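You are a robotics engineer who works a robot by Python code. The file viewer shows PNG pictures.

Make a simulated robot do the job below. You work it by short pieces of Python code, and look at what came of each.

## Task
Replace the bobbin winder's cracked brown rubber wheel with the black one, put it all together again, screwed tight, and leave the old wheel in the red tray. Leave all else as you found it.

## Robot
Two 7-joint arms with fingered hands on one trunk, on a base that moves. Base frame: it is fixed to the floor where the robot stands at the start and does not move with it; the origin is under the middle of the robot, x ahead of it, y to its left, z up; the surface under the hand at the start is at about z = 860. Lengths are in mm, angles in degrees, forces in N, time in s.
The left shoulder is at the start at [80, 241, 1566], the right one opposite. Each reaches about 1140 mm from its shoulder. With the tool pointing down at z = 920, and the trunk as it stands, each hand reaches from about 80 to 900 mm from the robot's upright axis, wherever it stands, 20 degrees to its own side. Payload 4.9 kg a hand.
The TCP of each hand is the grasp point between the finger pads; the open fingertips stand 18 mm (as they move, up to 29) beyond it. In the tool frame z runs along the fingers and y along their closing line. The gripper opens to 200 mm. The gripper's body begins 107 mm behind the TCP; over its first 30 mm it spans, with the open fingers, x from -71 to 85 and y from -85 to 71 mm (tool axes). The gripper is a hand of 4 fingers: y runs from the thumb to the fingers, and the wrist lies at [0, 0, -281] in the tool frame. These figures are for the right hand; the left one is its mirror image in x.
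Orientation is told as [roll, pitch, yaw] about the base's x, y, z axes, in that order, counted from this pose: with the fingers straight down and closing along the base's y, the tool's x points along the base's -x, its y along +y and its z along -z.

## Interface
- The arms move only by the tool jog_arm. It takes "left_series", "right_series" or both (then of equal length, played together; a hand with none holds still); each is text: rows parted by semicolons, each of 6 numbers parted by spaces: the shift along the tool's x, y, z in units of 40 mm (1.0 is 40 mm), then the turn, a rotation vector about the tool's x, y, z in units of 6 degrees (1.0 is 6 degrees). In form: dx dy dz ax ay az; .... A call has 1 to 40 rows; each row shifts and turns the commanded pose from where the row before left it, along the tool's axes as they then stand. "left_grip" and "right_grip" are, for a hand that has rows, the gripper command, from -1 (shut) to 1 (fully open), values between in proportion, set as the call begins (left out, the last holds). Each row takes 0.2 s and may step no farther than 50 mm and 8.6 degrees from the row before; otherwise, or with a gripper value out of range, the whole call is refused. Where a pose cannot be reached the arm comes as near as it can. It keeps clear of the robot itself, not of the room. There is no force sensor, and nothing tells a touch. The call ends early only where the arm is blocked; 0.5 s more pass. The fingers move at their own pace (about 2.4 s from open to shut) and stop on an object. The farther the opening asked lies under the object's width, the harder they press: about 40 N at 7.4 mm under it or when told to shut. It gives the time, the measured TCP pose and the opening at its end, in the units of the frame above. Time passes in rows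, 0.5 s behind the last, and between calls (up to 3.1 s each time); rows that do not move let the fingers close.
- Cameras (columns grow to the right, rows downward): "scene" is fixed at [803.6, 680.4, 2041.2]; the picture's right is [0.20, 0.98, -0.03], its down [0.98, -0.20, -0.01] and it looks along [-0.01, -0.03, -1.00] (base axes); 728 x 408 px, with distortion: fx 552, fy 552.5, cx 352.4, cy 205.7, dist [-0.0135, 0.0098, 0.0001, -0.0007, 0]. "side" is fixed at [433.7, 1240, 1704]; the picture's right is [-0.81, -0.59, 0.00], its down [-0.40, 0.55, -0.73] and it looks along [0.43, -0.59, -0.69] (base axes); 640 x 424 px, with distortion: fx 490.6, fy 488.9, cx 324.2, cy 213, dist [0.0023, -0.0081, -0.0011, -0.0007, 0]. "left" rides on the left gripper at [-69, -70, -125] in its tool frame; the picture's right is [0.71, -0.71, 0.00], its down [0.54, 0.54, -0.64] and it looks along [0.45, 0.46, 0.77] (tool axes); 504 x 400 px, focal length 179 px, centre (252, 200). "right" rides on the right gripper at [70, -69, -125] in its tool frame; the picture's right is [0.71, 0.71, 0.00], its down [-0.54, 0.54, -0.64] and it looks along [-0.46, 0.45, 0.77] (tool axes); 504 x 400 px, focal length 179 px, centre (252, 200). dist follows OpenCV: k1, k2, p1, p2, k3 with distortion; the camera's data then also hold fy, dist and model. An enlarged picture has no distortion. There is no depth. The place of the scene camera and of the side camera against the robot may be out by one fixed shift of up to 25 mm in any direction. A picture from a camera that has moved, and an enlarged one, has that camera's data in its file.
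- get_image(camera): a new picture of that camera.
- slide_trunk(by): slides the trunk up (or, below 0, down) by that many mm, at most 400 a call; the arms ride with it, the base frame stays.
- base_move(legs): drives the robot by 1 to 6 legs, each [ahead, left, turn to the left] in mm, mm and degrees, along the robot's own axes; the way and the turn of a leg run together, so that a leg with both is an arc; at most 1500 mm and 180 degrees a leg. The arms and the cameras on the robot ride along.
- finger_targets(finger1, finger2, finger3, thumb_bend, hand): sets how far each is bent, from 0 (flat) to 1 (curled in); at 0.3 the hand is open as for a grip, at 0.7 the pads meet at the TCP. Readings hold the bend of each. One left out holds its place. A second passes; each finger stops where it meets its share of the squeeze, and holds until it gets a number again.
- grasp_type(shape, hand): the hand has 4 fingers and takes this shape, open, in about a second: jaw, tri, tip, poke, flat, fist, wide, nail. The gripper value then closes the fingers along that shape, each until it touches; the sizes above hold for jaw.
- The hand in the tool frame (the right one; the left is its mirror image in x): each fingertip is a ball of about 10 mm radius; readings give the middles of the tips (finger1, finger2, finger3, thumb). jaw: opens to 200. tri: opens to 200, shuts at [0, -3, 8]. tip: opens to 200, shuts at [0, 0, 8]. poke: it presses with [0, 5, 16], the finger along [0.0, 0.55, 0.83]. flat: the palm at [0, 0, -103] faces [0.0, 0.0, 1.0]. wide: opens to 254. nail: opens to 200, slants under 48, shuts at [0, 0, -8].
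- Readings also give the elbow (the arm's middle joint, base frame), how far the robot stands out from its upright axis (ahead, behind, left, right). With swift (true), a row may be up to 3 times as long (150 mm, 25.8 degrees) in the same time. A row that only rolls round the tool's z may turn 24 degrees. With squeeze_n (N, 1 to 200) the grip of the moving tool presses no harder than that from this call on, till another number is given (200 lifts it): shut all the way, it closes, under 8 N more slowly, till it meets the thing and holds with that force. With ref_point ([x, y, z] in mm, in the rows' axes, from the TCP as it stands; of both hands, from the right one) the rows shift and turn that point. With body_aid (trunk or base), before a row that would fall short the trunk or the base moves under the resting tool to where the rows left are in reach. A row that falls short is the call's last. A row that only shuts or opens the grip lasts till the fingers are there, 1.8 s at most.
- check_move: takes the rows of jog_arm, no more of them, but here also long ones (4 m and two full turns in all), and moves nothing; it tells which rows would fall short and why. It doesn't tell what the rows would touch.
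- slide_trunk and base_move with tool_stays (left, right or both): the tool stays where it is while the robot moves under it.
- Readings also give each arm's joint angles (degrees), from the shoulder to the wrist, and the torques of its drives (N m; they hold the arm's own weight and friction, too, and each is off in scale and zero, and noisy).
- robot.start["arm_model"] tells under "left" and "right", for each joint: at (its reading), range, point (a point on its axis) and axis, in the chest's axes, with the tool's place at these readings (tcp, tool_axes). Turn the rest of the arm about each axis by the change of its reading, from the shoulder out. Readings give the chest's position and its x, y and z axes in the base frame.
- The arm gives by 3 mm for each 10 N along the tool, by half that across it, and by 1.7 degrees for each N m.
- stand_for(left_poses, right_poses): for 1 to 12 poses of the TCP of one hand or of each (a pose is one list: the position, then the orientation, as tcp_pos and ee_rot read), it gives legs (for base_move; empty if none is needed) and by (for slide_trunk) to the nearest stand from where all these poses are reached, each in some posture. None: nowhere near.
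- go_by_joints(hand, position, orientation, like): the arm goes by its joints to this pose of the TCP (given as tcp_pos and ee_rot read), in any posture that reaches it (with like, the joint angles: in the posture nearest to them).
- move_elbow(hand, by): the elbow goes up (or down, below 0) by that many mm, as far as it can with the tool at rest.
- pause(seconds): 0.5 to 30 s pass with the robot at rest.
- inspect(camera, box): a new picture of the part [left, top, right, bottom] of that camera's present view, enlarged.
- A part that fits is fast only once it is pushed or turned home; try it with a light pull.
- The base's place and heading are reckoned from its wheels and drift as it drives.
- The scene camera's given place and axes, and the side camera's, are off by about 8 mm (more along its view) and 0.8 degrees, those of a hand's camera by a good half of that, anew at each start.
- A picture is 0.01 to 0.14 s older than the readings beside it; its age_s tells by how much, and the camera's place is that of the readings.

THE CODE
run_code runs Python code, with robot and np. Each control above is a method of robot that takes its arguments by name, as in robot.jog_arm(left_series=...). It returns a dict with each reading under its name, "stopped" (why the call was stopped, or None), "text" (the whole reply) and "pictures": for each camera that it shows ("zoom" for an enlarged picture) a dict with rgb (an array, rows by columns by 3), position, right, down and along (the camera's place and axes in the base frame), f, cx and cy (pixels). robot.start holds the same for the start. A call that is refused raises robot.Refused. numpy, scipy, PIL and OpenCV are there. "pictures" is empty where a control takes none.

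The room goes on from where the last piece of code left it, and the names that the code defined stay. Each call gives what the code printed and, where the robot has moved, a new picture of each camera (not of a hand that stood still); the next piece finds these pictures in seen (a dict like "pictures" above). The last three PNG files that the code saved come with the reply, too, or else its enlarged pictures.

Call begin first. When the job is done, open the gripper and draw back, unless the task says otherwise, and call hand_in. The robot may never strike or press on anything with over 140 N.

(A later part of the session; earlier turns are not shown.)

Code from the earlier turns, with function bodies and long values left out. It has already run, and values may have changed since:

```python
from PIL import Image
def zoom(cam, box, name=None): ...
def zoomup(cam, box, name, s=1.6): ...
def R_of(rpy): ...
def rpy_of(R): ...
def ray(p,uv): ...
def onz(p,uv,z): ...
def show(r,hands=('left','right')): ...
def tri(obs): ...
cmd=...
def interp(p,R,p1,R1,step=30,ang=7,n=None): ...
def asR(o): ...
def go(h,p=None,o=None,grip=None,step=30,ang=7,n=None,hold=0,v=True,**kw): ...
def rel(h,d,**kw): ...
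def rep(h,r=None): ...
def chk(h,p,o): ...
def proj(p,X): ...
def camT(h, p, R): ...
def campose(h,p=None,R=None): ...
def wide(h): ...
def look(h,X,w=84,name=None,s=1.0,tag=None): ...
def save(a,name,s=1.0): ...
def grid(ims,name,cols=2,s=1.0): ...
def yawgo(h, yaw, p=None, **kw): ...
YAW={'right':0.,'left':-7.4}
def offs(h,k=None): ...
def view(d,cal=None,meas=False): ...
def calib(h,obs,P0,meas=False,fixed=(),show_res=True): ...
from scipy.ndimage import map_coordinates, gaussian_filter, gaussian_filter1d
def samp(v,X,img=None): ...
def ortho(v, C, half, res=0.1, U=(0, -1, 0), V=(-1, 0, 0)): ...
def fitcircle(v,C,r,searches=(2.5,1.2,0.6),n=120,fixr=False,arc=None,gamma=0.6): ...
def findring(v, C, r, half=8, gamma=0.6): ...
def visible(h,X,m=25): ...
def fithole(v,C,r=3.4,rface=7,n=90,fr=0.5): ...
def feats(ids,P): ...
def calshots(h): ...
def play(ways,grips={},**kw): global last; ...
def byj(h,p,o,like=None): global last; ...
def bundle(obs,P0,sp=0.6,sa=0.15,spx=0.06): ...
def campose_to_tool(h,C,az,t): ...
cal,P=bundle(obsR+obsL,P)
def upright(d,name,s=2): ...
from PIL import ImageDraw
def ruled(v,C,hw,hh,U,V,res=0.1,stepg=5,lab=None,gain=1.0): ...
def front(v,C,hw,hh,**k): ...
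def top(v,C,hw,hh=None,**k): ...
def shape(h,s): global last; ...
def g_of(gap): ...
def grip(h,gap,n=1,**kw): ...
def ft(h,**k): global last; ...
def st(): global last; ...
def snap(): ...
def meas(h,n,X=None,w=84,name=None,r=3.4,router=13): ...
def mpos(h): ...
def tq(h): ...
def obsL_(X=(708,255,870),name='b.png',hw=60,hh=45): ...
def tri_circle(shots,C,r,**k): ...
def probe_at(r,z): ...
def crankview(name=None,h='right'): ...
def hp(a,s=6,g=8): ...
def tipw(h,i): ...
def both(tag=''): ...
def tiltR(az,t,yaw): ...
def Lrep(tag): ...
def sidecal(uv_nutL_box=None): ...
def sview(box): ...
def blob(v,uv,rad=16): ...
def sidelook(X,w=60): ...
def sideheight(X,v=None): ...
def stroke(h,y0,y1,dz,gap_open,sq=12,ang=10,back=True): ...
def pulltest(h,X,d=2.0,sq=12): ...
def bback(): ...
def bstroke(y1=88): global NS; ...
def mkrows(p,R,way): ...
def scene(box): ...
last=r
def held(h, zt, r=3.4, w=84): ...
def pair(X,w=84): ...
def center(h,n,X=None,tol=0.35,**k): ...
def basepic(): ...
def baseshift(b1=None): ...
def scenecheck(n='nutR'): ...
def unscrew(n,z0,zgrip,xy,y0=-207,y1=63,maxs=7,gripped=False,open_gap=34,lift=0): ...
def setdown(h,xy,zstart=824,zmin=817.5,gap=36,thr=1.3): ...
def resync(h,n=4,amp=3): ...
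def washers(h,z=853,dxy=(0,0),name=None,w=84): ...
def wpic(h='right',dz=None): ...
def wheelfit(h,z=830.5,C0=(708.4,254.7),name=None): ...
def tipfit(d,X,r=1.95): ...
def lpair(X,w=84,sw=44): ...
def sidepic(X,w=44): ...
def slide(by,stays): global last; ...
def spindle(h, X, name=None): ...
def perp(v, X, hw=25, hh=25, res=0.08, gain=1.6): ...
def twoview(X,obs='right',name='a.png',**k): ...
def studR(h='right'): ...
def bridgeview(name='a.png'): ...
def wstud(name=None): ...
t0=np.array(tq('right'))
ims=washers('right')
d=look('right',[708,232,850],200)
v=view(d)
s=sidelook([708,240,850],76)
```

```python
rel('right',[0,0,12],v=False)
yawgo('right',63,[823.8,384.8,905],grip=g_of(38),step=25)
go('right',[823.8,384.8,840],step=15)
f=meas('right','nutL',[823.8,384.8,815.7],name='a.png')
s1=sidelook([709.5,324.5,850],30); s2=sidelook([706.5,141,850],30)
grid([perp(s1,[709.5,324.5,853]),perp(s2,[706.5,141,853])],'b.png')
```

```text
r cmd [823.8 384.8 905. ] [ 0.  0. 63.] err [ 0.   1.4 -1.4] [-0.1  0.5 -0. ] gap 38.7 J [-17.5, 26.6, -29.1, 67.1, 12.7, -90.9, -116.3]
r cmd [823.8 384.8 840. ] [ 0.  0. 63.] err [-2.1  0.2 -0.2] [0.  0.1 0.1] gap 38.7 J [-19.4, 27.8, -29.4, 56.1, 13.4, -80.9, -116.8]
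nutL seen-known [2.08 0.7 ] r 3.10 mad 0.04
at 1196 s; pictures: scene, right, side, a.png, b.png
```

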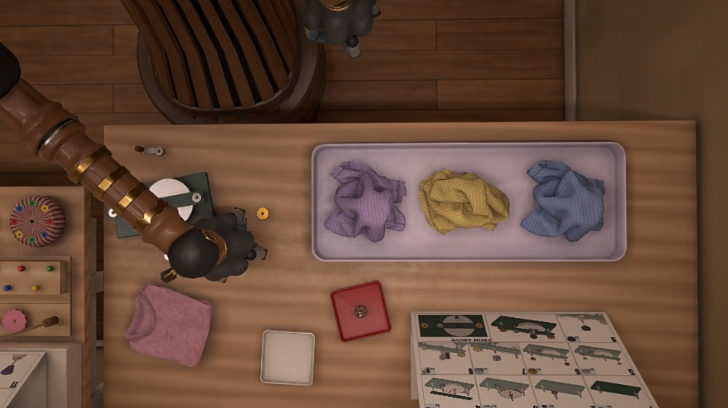

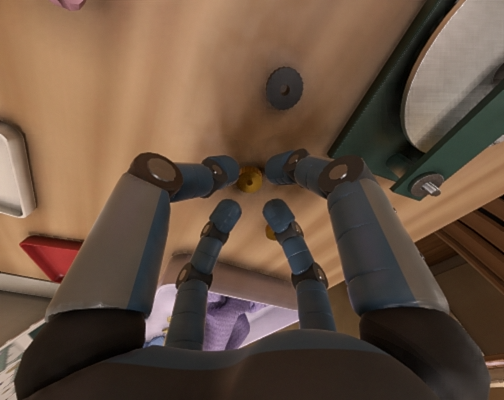

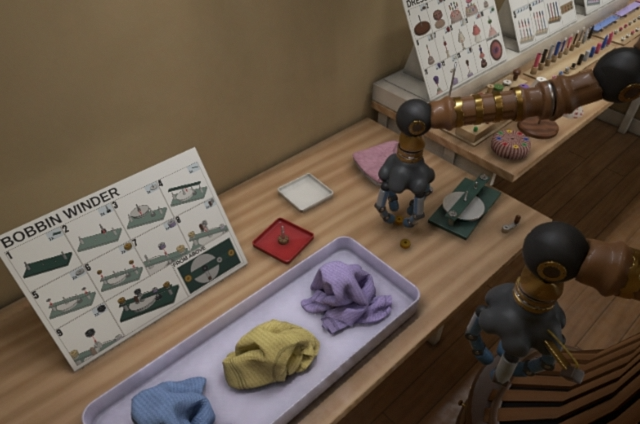

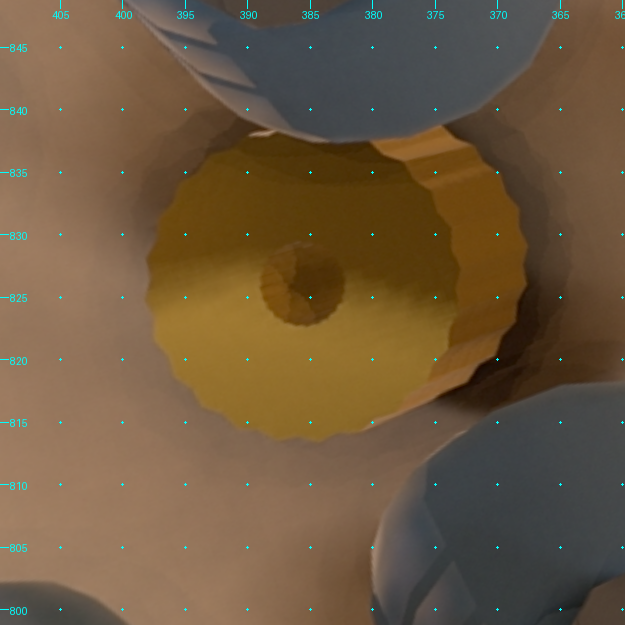

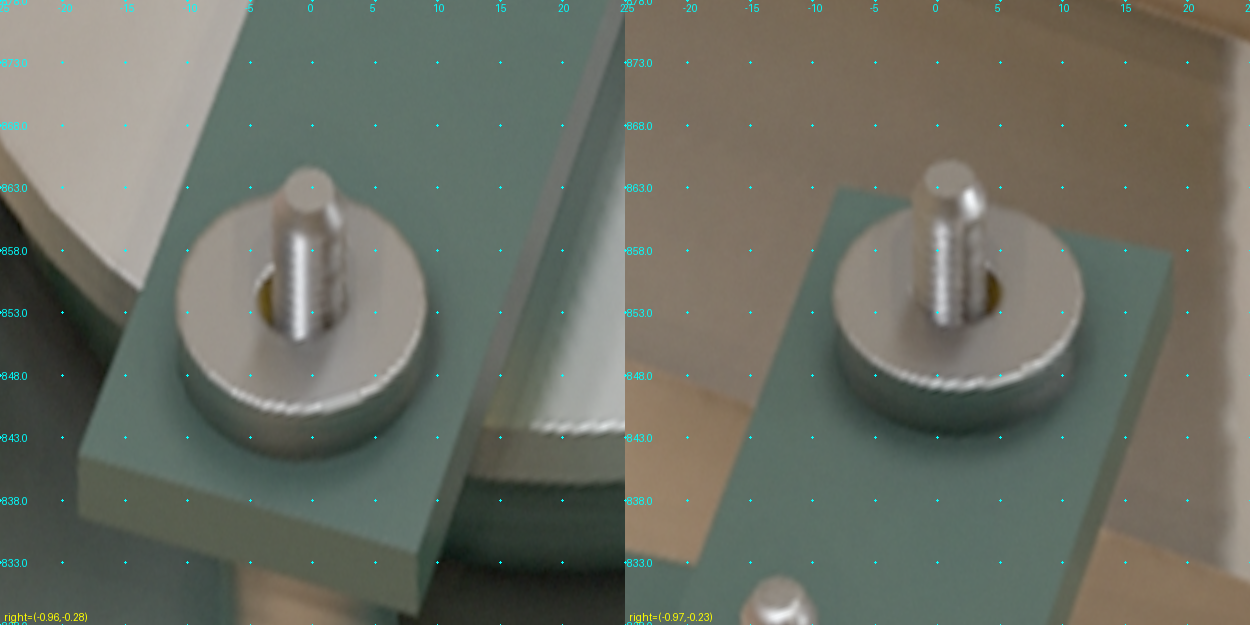

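```python
go('right',[825.9,385.5,826],step=5,v=False)
resync('right',n=4,amp=2)
f=center('right','nutL',[825,385,815.7])
go('right',[cmd['right'][0][0],cmd['right'][0][1],820.0],step=3)
f=center('right','nutL',[825,385,815.7])
grip('right',17,3,squeeze_n=12)
rel('right',[0,0,14],step=4)
for zt in (3,4,5): print(zt,held('right',zt))
X=cmd['right'][0]+[0,0,-4]
twoview(X,hw=22,hh=22)
```

```text
resync [-0.4   0.47  0.25] [0.72 0.38 0.32] rot [ 0.04 -0.02  0.1 ]
nutL seen-known [-0.4 -1.3] r 2.36 mad 0.18
axis-part [0.9  2.28]
r cmd [824.6 383.7 820. ] [ 0.  0. 63.] err [ 0.3  0.  -0.8] [0.  0.  0.1] gap 38.7 J [-20.3, 28.9, -29.3, 51.2, 14.0, -77.2, -117.1]
nutL seen-known [-0.62 -0.39] r 2.43 mad 0.14
axis-part [ 0.23 -0.92]
r gap 24.4 [0.67, 0.67, 0.67, 0.65] [[18.5, -0.1, 7.4], [1.2, 18.8, 7.5], [-20.3, 0.8, 6.9], [0.3, -19.1, 7.2]]
r cmd [824.4 384.6 834. ] [ 0.  0. 63.] err [-2.1 -0.2 -0.4] [ 0.1 -0.  -0. ] gap 23.7 J [-19.5, 28.0, -29.4, 54.8, 13.6, -79.8, -116.9]
3 (array([-0.06, -0.77,  3.  ]), np.float64(3.28))
4 (array([-0.64, -0.2 ,  4.  ]), np.float64(3.31))
5 (array([-1.17,  0.43,  5.  ]), np.float64(3.29))
at 1204 s; pictures: scene, right, side, a.png
```

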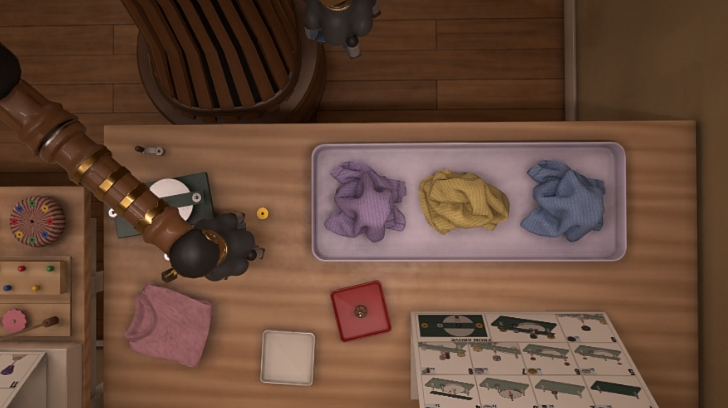

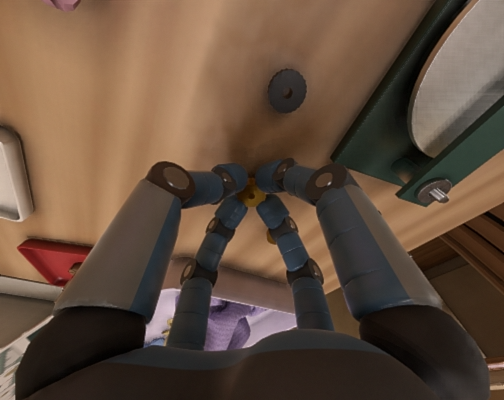

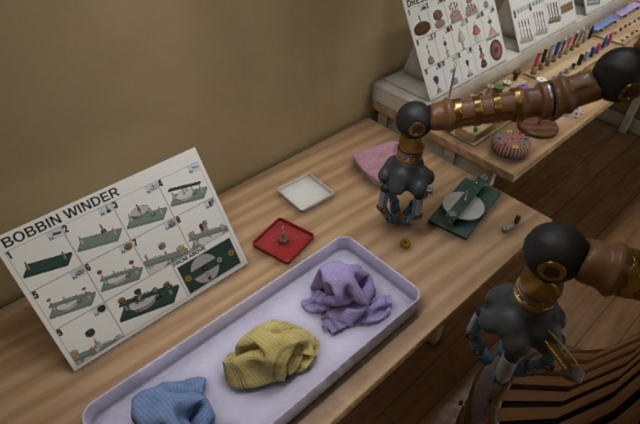

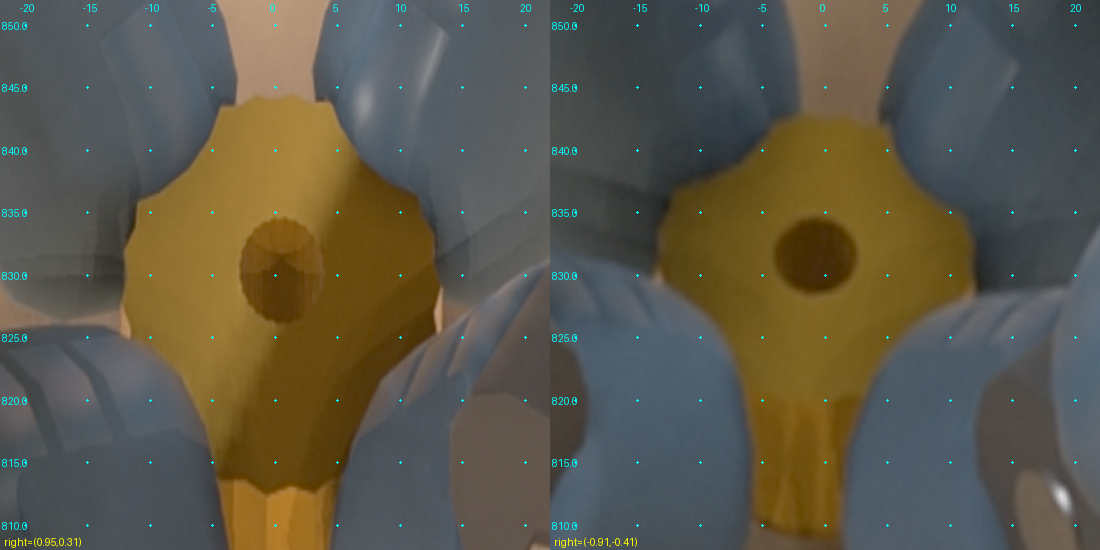

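```python
def studtip(X,h='right',half=3):
    X=np.array(X,float); v=view(look(h,X,84)); C=findring(v,X,2.0,half=half); g=fitcircle(v,C,2,searches=(0.6,0.3),n=60)
    off=(g['C']-cmd[h][0])[:2] if g else None
    print('yaw',YAW[h],'stud',g and (g['C'].round(2),round(g['r'],2),round(g['mad'],2)),'rel hand',g and off.round(2),'meas err',(mpos(h)-cmd[h][0]).round(1))
    return g,top(v,X,14,res=0.07,gain=1.7)
rel('right',[0,0,70],step=20,v=False)
yawgo('right',-27,[709.5,324.5,904],step=20)
go('right',[709.5,324.5,899],v=False)
g1,a=studtip([709.5,324.5,862.5])
b=perp(sidelook([709.5,324.5,875],36),[709.5,324.5,878],hw=16,hh=30,res=0.15)
yawgo('right',63)
g2,c=studtip([709.5,324.5,862.5])
d=perp(sidelook([709.5,324.5,875],36),[709.5,324.5,878],hw=16,hh=30,res=0.15)
print(held('right',3))
grid([a,c],'a.png'); grid([b,d],'b.png')
```

```text
r cmd [709.5 324.5 904. ] [  0.   0. -27.] err [-0.4 -1.4 -1. ] [-0.1  0.   0.1] gap 23.7 J [-19.5, 7.0, -17.8, 91.6, 2.1, -98.3, -32.9]
yaw -27 stud (array([706.64, 322.92, 862.5 ]), np.float64(1.89), 0.1) rel hand [-2.84 -1.58] meas err [-0.7 -0.8 -0.5]
r cmd [709.5 324.5 899. ] [ 0.  0. 63.] err [-1.1 -0.4 -0. ] [-0.1  0.3 -0. ] gap 23.7 J [-14.0, 7.3, -24.3, 90.9, 3.0, -97.9, -122.0]
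yaw 63 stud (array([710.15, 321.25, 862.5 ]), np.float64(1.73), 0.08) rel hand [ 0.67 -3.26] meas err [-1.1 -0.4 -0. ]
(array([ 0.85, -1.03,  3.  ]), np.float64(1.75))
at 1210 s; pictures: scene, right, side, a.png, b.png
```

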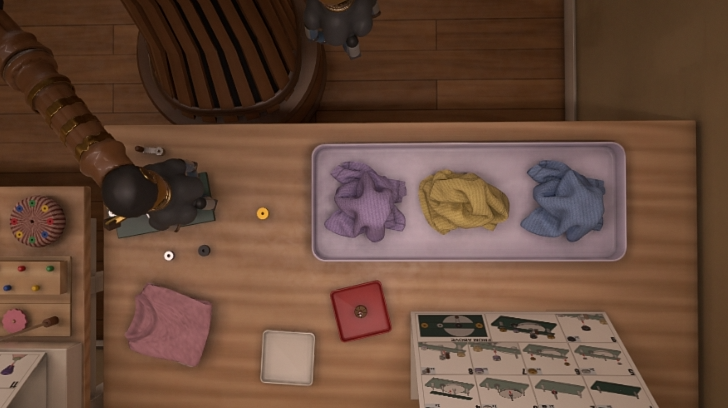

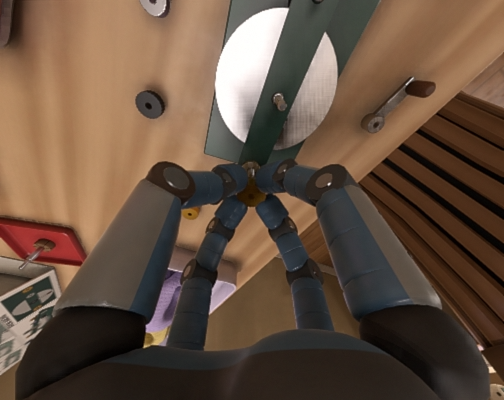

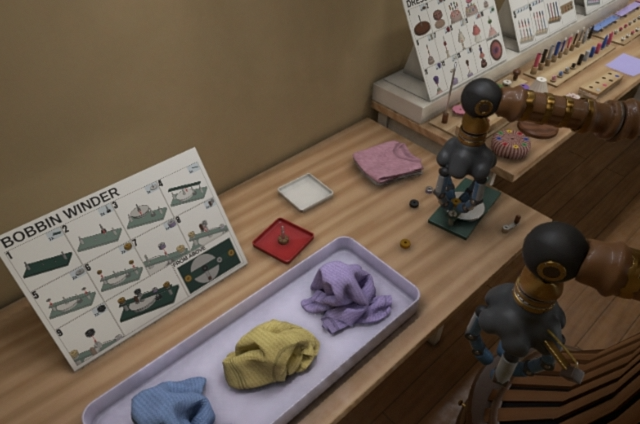

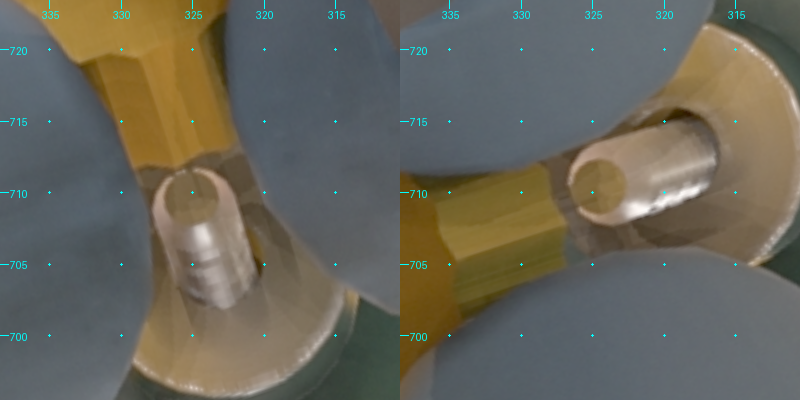

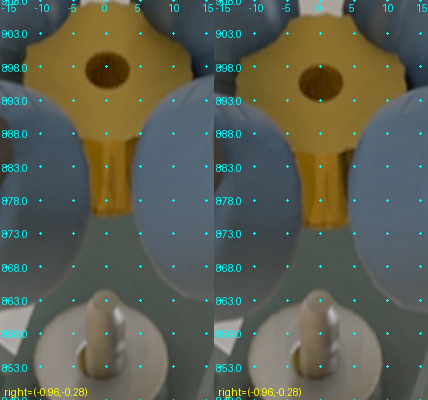

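```python
xy=[709.8,324.9]
go('right',xy+[883],step=5,v=False); t0=np.array(tq('right'))
def nz(n,zguess):
    v=sidelook([P[n][0],P[n][1],870]); X=sideheight([P[n][0],P[n][1],zguess],v); return X,v
print(P)
for z in [881,879,877.5,876,875,874]:
    go('right',xy+[z],v=False); dq=(np.array(tq('right'))-t0).round(1); X,v=nz('nutL',z-3)
    print(z,dq,mpos('right'),'side',X.round(2),'held',held('right',3))
    if dq[3]<-1.3: break
twoview([709.5,324.5,872.5],hw=22,hh=22)
```

```text
{'nutR': array([706.53, 141.01, 868.56]), 'nutL': array([709.51, 324.48, 868.5 ]), 'black': array([708.36, 254.67, 885.9 ])}
881 [-0.4  0.7 -0.2  0.2  0.  -0.   0. ] [709.2 325.  879.5] side [710.3  324.71 877.43] held None
879 [-0.8  0.4 -0.4  0.1  0.  -0.1  0.1] [708.5 324.3 878.1] side [709.94 324.6  875.52] held None
877.5 [-0.8  0.5 -0.4  0.2  0.3  0.3  0. ] [709.8 323.6 875.9] side [709.94 324.6  874.32] held None
876 [-0.5  0.4 -0.1  0.8  0.1  0.4  0. ] [710.1 324.1 875.6] side [710.06 324.64 873.26] held None
875 [-0.  -0.2 -0.1 -0.8  0.1  0.4  0. ] [710.1 324.1 875.4] side [709.67 324.52 872.33] held None
874 [-0.3 -0.2 -0.4 -0.7  0.2  0.1  0. ] [710.1 324.1 875.5] side [709.66 324.52 872.33] held None
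at 1214 s; pictures: scene, right, side, a.png
```

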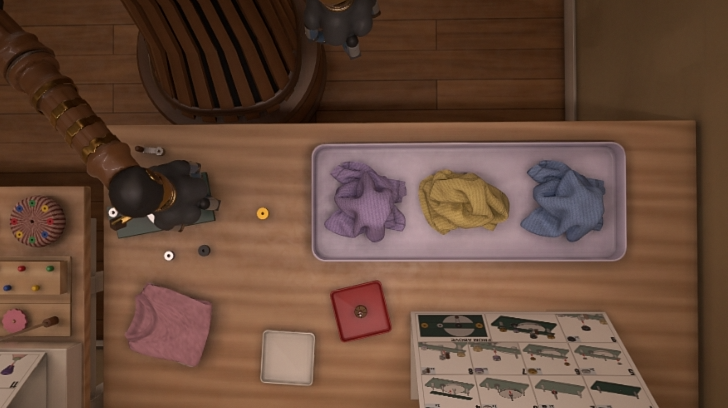

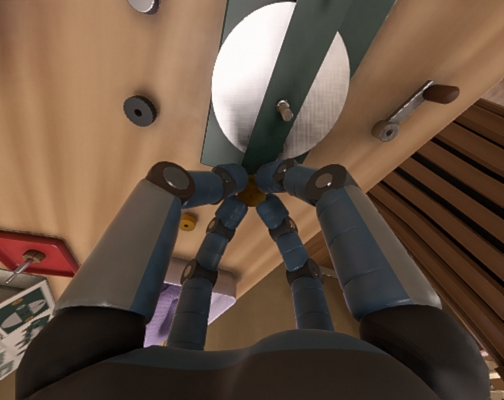

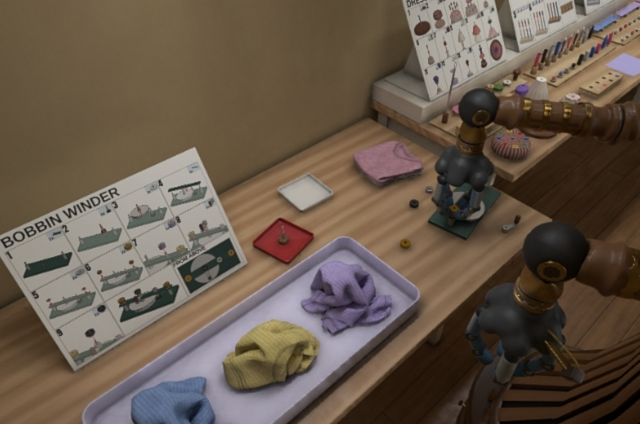

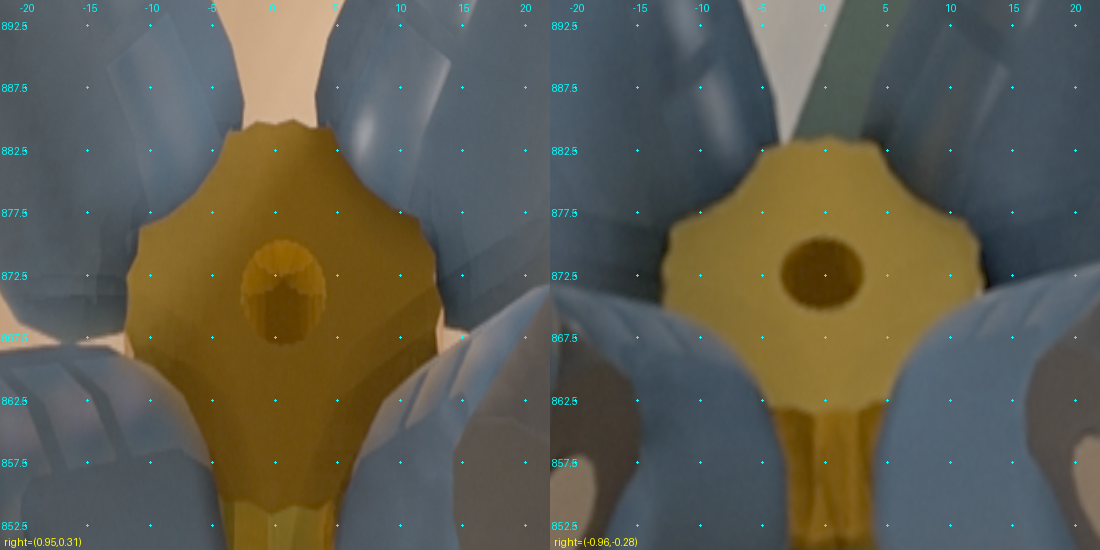

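```python
go('right',xy+[874.4],v=False)
for y in (-27,-117,-207):
    yawgo('right',y,cmd['right'][0]+[0,0,-0.25],ang=8,v=False)
    X,v=nz('nutL',872); print(y,'side',X.round(2),'err',(mpos('right')-cmd['right'][0]).round(1),tq('right'),last['right_finger_gap'])
save(perp(v,[709.5,324.5,872.5],hw=22,hh=22),'a.png')
```

```text
-27 side [709.63 324.51 872.09] err [-1.8  0.4  1.1] [-0.71, 14.79, 1.07, 13.73, 0.01, -0.29, 0.24] 24.0
-117 side [709.64 324.52 871.83] err [ 0.8 -0.2 -0.5] [-2.07, 12.78, -0.67, 13.62, 0.82, -0.94, 0.28] 24.3
-207 side [709.65 324.52 871.56] err [-0.9 -0.6 -1.4] [-2.77, 15.11, -1.43, 14.19, 1.08, 0.26, 0.29] 24.1
at 1222 s; pictures: scene, right, side, a.png
```

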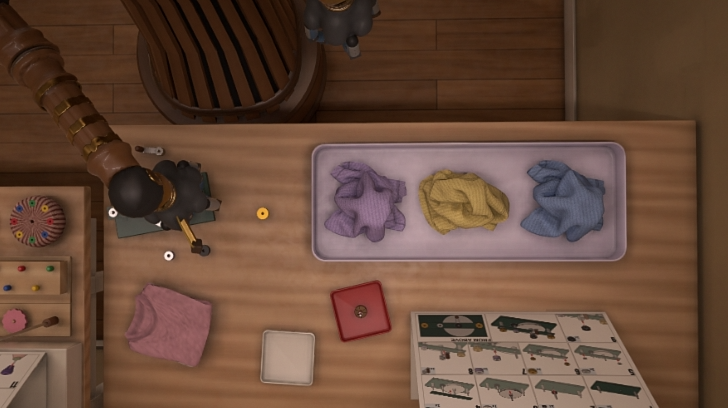

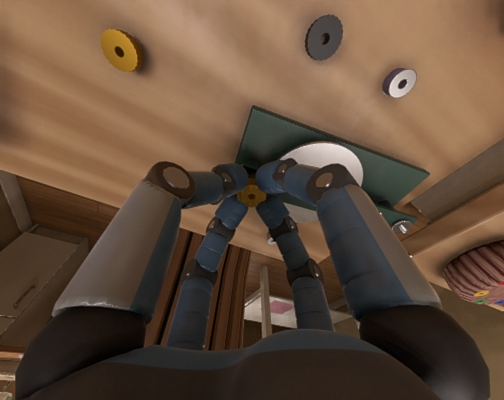

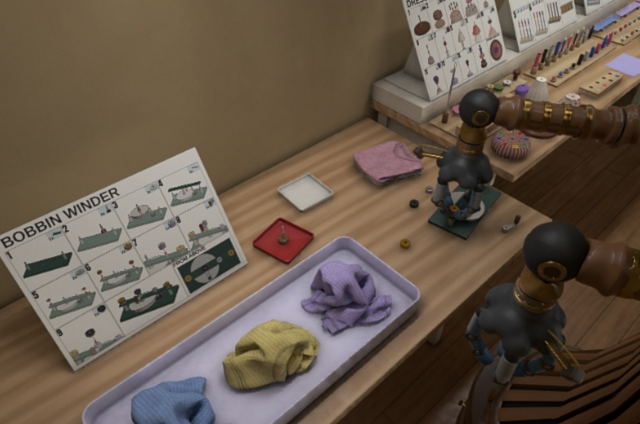

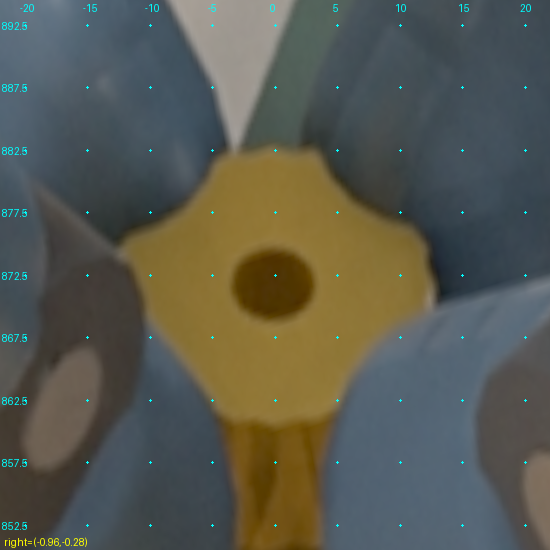

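```python
def screw(n,xy,ztop,strokes,y1=63,y0=-207,lift=0,open_gap=34,zoff=0,sq=12):
    for i in range(strokes):
        go('right',grip=g_of(open_gap),v=False,hold=1)
        if lift: rel('right',[0,0,lift],v=False,step=6)
        yawgo('right',y1,ang=20,v=False)
        go('right',[xy[0],xy[1],ztop+3.2+zoff],v=False,step=4)
        go('right',grip=g_of(17),v=False,hold=2,squeeze_n=sq)
        a=y1-y0
        yawgo('right',y0,cmd['right'][0]+[0,0,-a/360-0.2],ang=8,v=False)
        X,v=nz(n,ztop-a/360); print(i,'side z %.2f'%X[2],'err',(mpos('right')-cmd['right'][0]).round(1),tq('right'),last['right_finger_gap'],flush=True)
        ztop-=a/360
    return ztop,v
zt,v=screw('nutL',[709.8,324.6],871.65,4)
save(perp(v,[709.5,324.5,868.5],hw=22,hh=22),'a.png')
```

```text
0 side z 870.85 err [-1.3 -0.5 -2.2] [-0.64, 16.88, 0.77, 17.07, -0.22, 0.53, 0.21] 22.8
1 side z 870.10 err [-0.6 -0.2 -1.7] [-0.77, 16.98, 0.05, 17.27, 0.06, -0.21, 0.25] 20.4
2 side z 869.35 err [-0.2  0.1 -2. ] [-0.62, 16.25, 0.0, 15.68, 0.02, 0.02, 0.25] 23.2
3 side z 868.60 err [-0.1  0.2 -2.8] [-0.68, 16.26, 0.54, 15.84, 0.11, -0.42, 0.33] 20.6
at 1280 s; pictures: scene, right, side, a.png
```

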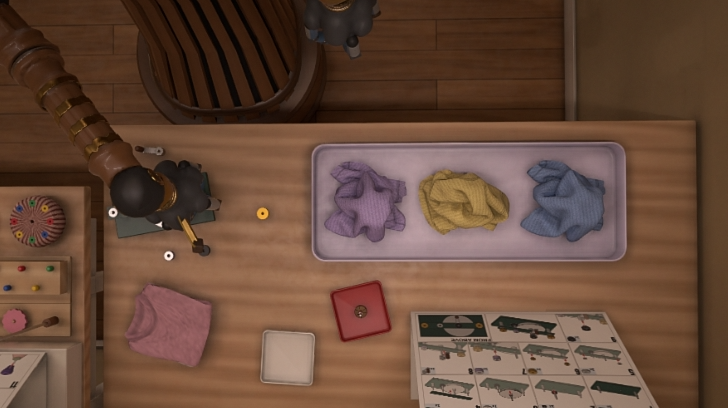

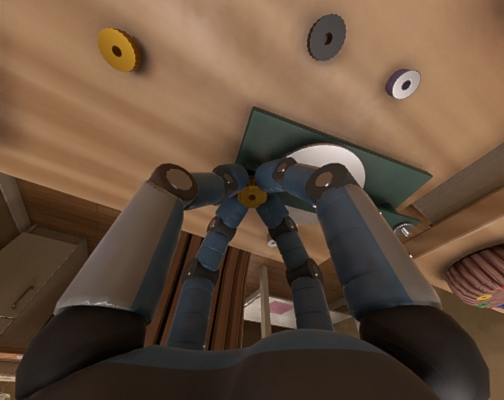

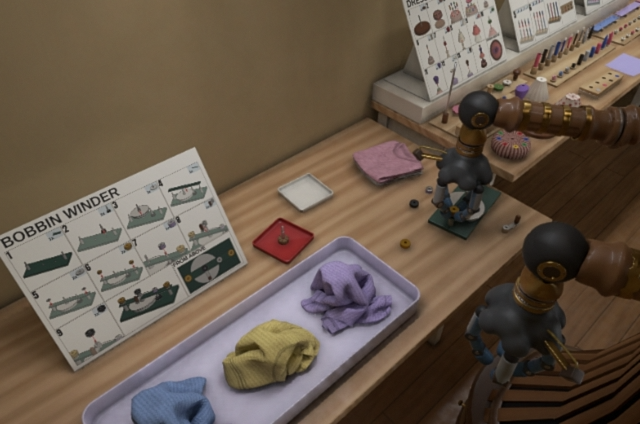

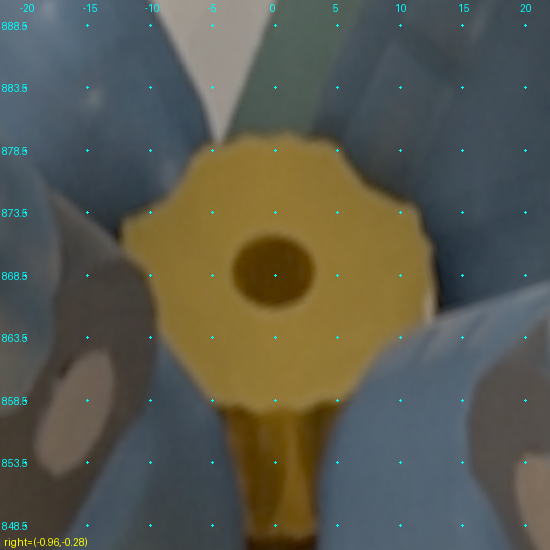

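```python
go('right',grip=g_of(34),v=False,hold=1)
rel('right',[0,0,2],v=False)
yawgo('right',63,ang=20,v=False)
resync('right',n=4,amp=2)
go('right',[709.6,324.5,872.0],v=False,step=4)
grip('right',15,3,squeeze_n=22)
ims=[]
for y in range(48,-130,-15):
    yawgo('right',y,cmd['right'][0]+[0,0,-0.03],ang=5,v=False)
    t=tq('right'); ye=(last['right_ee_rot'][2]-y+180)%360-180
    print(y,'tq7',t[6],'yaw err %.1f'%ye,'gap',last['right_finger_gap'],'tips',np.round([np.degrees(np.arctan2(p[1],p[0])) for p in last['right_fingertips']],0))
    if t[6]>0.62: break
X,v=nz('nutL',868.4); print(X)
save(perp(v,[709.5,324.5,868.5],hw=22,hh=22),'a.png')
```

```text
resync [-0.81 -0.46 -1.4 ] [0.8  0.63 0.5 ] rot [-0.27 -0.09 -0.  ]
r gap 21.4 [0.67, 0.67, 0.67, 0.66] [[19.5, -0.5, 7.4], [0.4, 19.0, 8.2], [-18.6, -0.6, 6.4], [-0.4, -17.5, 7.2]]
48 tq7 0.25 yaw err 0.1 gap 21.3 tips [  -3.   91. -178.  -91.]
33 tq7 0.28 yaw err 0.1 gap 21.3 tips [  -2.   92. -178.  -91.]
18 tq7 0.33 yaw err -0.2 gap 21.3 tips [  -2.   92. -178.  -91.]
3 tq7 0.31 yaw err 0.0 gap 21.1 tips [  -2.   92. -178.  -91.]
-12 tq7 0.26 yaw err -0.1 gap 21.1 tips [  -2.   92. -178.  -91.]
-27 tq7 0.3 yaw err 0.4 gap 21.2 tips [  -5.   91. -178.  -91.]
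-42 tq7 0.31 yaw err -0.1 gap 20.7 tips [  -3.   88. -178.  -91.]
-57 tq7 0.4 yaw err -0.2 gap 20.8 tips [  -3.   91. -178.  -91.]
-72 tq7 0.4 yaw err 0.2 gap 20.7 tips [  -3.   91. -178.  -91.]
-87 tq7 0.53 yaw err 0.2 gap 20.8 tips [  -2.   86. -178.  -91.]
-102 tq7 0.54 yaw err 0.2 gap 20.9 tips [  -4.   90. -178.  -91.]
-117 tq7 0.55 yaw err 0.3 gap 20.9 tips [  -4.   90. -178.  -91.]
[709.65 324.52 868.28]
at 1303 s; pictures: scene, right, side, a.png
```

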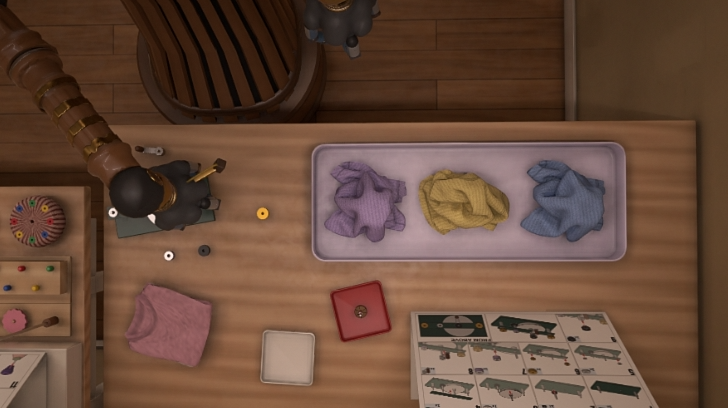

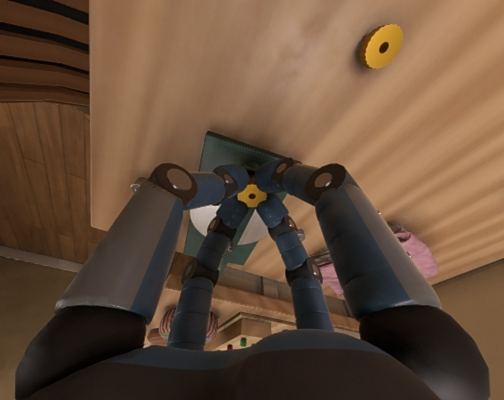

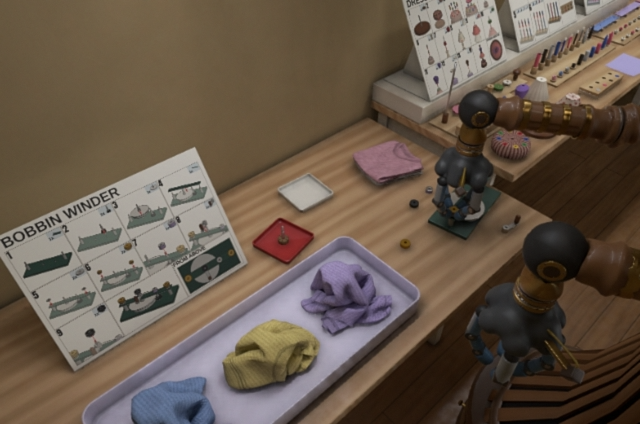

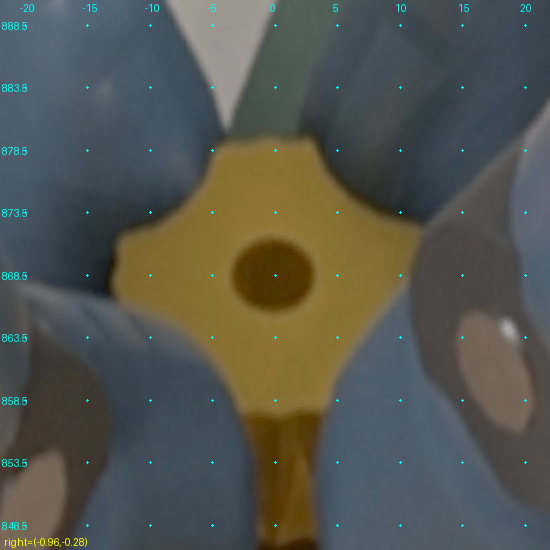

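```python
def knurl(X,h='right',rr=(11.2,13.6),src=None):
    # polar strip of the nut's rim in the world frame
    v=view(look(h,X,84)) if src is None else src
    f=fithole(v,np.array(X,float),3.3); C=f['C'] if f and np.linalg.norm(f['C']-X)<2 else np.array(X,float)
    th=np.radians(np.arange(0,360,0.25)); r=np.arange(9.5,15,0.07)
    pts=C+np.stack([np.cos(th)[None]*r[:,None],np.sin(th)[None]*r[:,None],0*th[None]*r[:,None]],-1)
    im=np.nan_to_num(samp(v,pts)); return (255*(im/255).clip(0,1)**(1/1.5)).astype(np.uint8)[::-1]
def strips(L,name='a.png'):
    I=Image.fromarray(np.vstack(L)); D=ImageDraw.Draw(I)
    for a in range(0,360,15): D.line([(a*4,0),(a*4,I.height)],fill=(0,255,255) if a%90==0 else (0,120,120),width=1)
    save(np.array(I),name)
X0=np.array([709.5,324.5,868.4])
L=[knurl(X0,src=sidelook(X0,30))]
grip('right',10,2,squeeze_n=32)
for y in range(-121,-150,-4):
    yawgo('right',y,ang=4,v=False); t=tq('right'); print(y,'tq7',t[6],'gap',last['right_finger_gap'])
    L.append(knurl(X0,src=sidelook(X0,30)))
    if t[6]>0.8: break
strips(L)
```

```text
r gap 21.8 [0.68, 0.67, 0.68, 0.66] [[17.7, -0.5, 5.8], [0.0, 18.3, 6.4], [-18.6, -0.6, 6.4], [-0.4, -17.5, 7.2]]
-121 tq7 0.49 gap 21.9
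-125 tq7 0.57 gap 21.9
-129 tq7 0.56 gap 21.8
-133 tq7 0.57 gap 21.8
-137 tq7 0.59 gap 21.8
-141 tq7 0.55 gap 21.8
-145 tq7 0.64 gap 21.9
-149 tq7 0.65 gap 21.9
at 1308 s; pictures: scene, right, side, a.png
```

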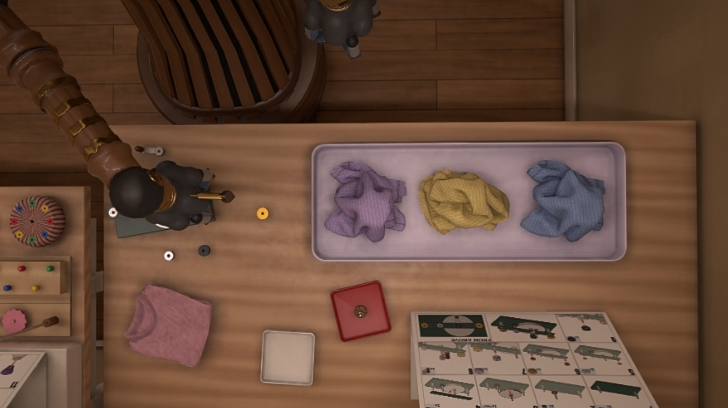

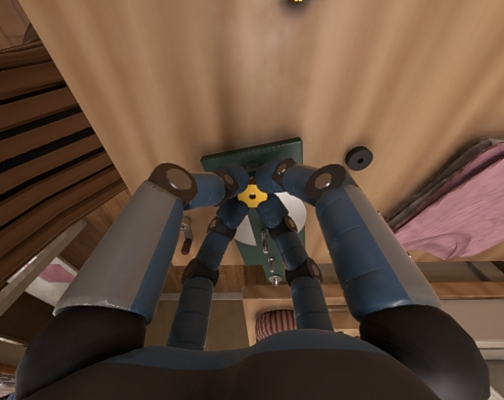

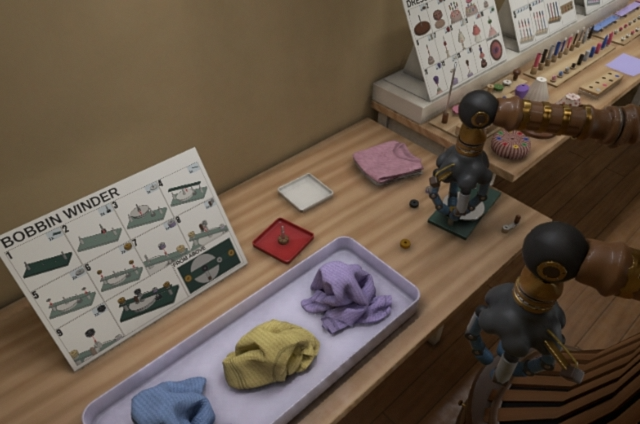

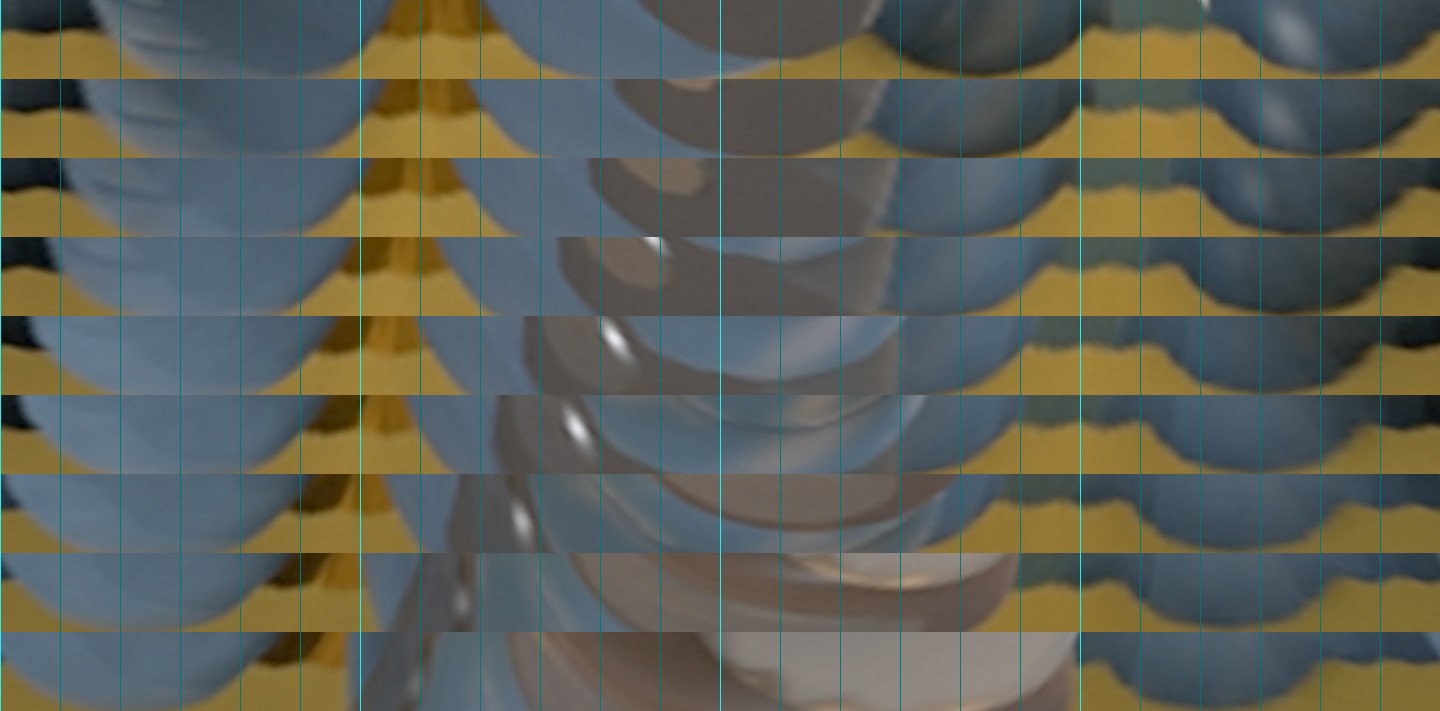

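```python
def rimphase(v,X,n=24):
    # phase of the knurl from the rim's visible arcs (yellow against the background)
    th=np.radians(np.arange(0,360,0.5)); r=np.arange(10.8,14.2,0.04)
    f=fithole(v,np.array(X,float),3.3); C=f['C'] if f and np.linalg.norm(f['C']-X)<2 else np.array(X,float)
    pts=C+np.stack([np.cos(th)[:,None]*r,np.sin(th)[:,None]*r,0*th[:,None]*r],-1)
    im=np.nan_to_num(samp(v,pts)); yel=(im[...,0]-im[...,2])/(im.sum(-1)+20)
    m=(yel-0.5*(yel[:,:8].mean()+0.05)); e=r[0]+0.04*np.clip(m/0.15+0.5,0,1).sum(1)
    ok=(e>12.0)&(e<13.3); e2=e-gaussian_filter1d(e,14,mode='wrap')
    from scipy.ndimage import binary_erosion
    ok=binary_erosion(ok,iterations=6)
    z=(e2*np.exp(1j*n*th))[ok].sum(); return round(float(np.degrees(np.angle(z))/n),1),int(ok.sum()),round(float(abs(z)/max(1,ok.sum())),3)
L=[]
for y in range(-149,-190,-4):
    if y!=-149: yawgo('right',y,ang=4,v=False)
    t=tq('right'); v=view(look('right',X0,84))
    print(y,'tq7',t[6],'gap',last['right_finger_gap'],rimphase(v,X0))
    L.append(knurl(X0,src=v))
    if t[6]>0.8: break
strips(L)
```

```text
-149 tq7 0.65 gap 21.9 (1.6, 193, 0.121)
-153 tq7 0.68 gap 21.9 (-1.9, 197, 0.126)
-157 tq7 0.73 gap 21.9 (-6.6, 193, 0.125)
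-161 tq7 0.71 gap 21.9 (4.9, 190, 0.111)
-165 tq7 0.75 gap 21.9 (1.4, 184, 0.104)
-169 tq7 0.69 gap 21.9 (-3.0, 183, 0.091)
-173 tq7 0.71 gap 21.9 (-0.9, 63, 0.033)
-177 tq7 0.83 gap 21.9 (-5.6, 72, 0.064)
at 1312 s; pictures: scene, right, side, a.png
```

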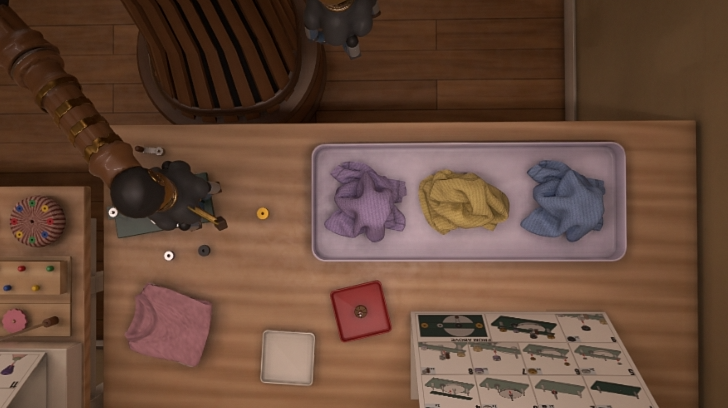

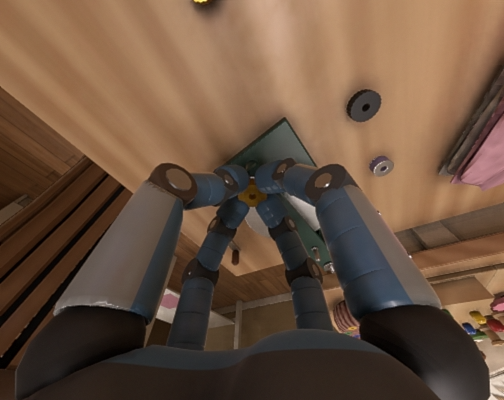

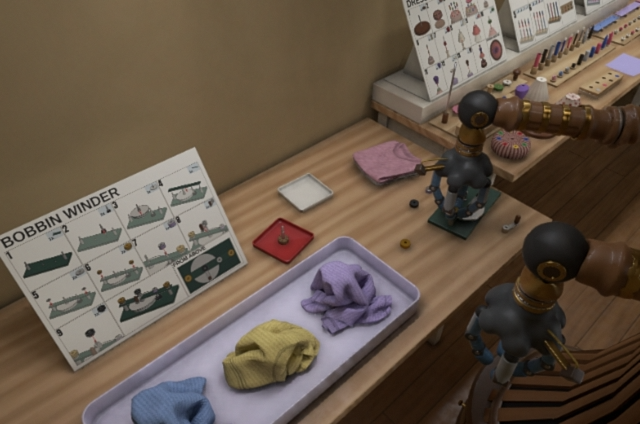

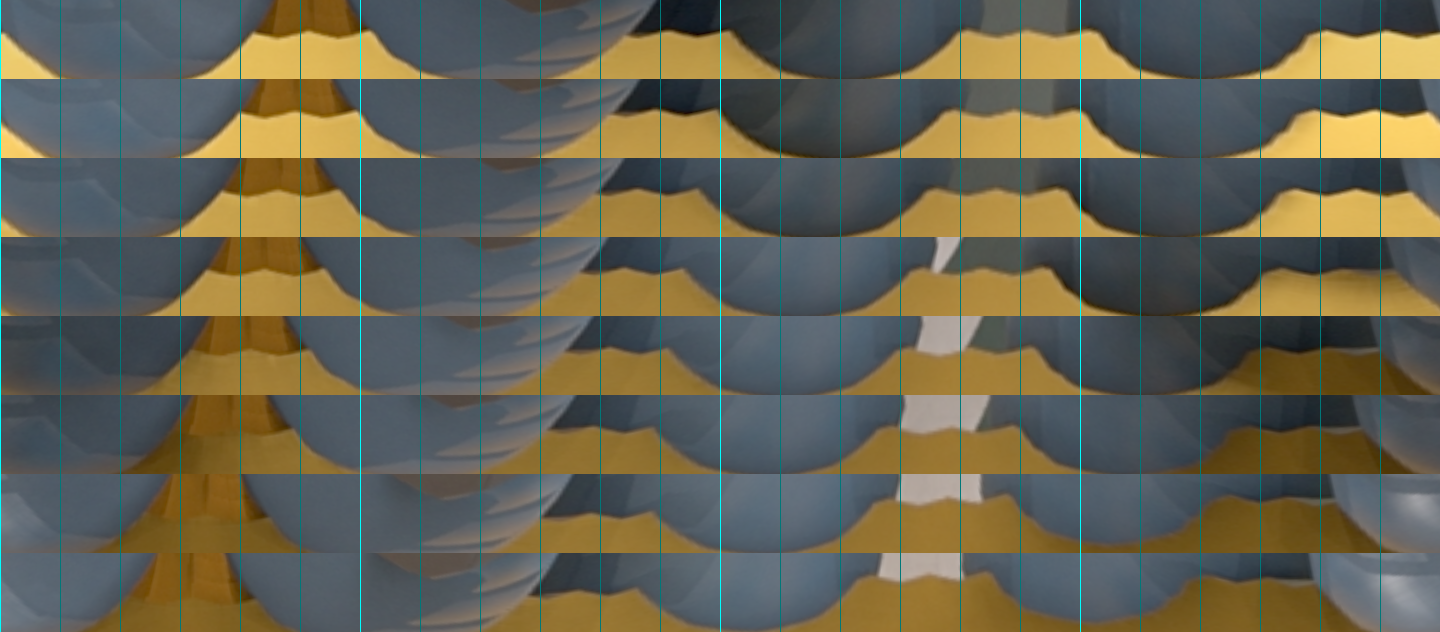

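```python
yawgo('right',-175,ang=4,v=False)
t0=np.array(tq('right')); rel('right',[0,0,1.5],v=False); print('pull',(np.array(tq('right'))-t0).round(1)); rel('right',[0,0,-1.2],v=False)
go('right',grip=g_of(36),v=False,hold=1,squeeze_n=12)
rel('right',[0,0,30],step=8,v=False)
yawgo('right',63,ang=20,v=False)
X,v=nz('nutL',868.4); print(X, rimphase(v,X0))
a=perp(v,[709.5,324.5,864],hw=22,hh=22)
yawgo('right',63,[770,449.1,902],step=20,grip=g_of(38))
go('right',[770,449.1,832],step=15)
X,v=nz('nutL',868.4); print(X, rimphase(v,X0))
save(perp(v,[709.5,324.5,862],hw=22,hh=22),'b.png')
f=meas('right','nutR',[770,449.1,815.7],name='a.png')
```

```text
pull [ 1.1  0.7  1.2  1.5 -0.3 -1.1 -0.1]
[709.87 324.58 868.46] (5.8, 206, 0.045)
r cmd [770.  449.1 902. ] [ 0.  0. 63.] err [0.9 0.4 0.6] [-0.1  0.3  0.1] gap 38.7 J [-26.0, 24.4, -26.2, 69.4, 10.6, -91.7, -110.1]
r cmd [770.  449.1 832. ] [ 0.  0. 63.] err [0.9 0.8 1.2] [0.  0.3 0.1] gap 38.7 J [-27.7, 25.8, -26.5, 57.4, 11.6, -81.1, -110.5]
[710.41 324.74 868.36] (7.0, 421, 0.045)
at 1322 s; pictures: scene, right, side, b.png, a.png
```

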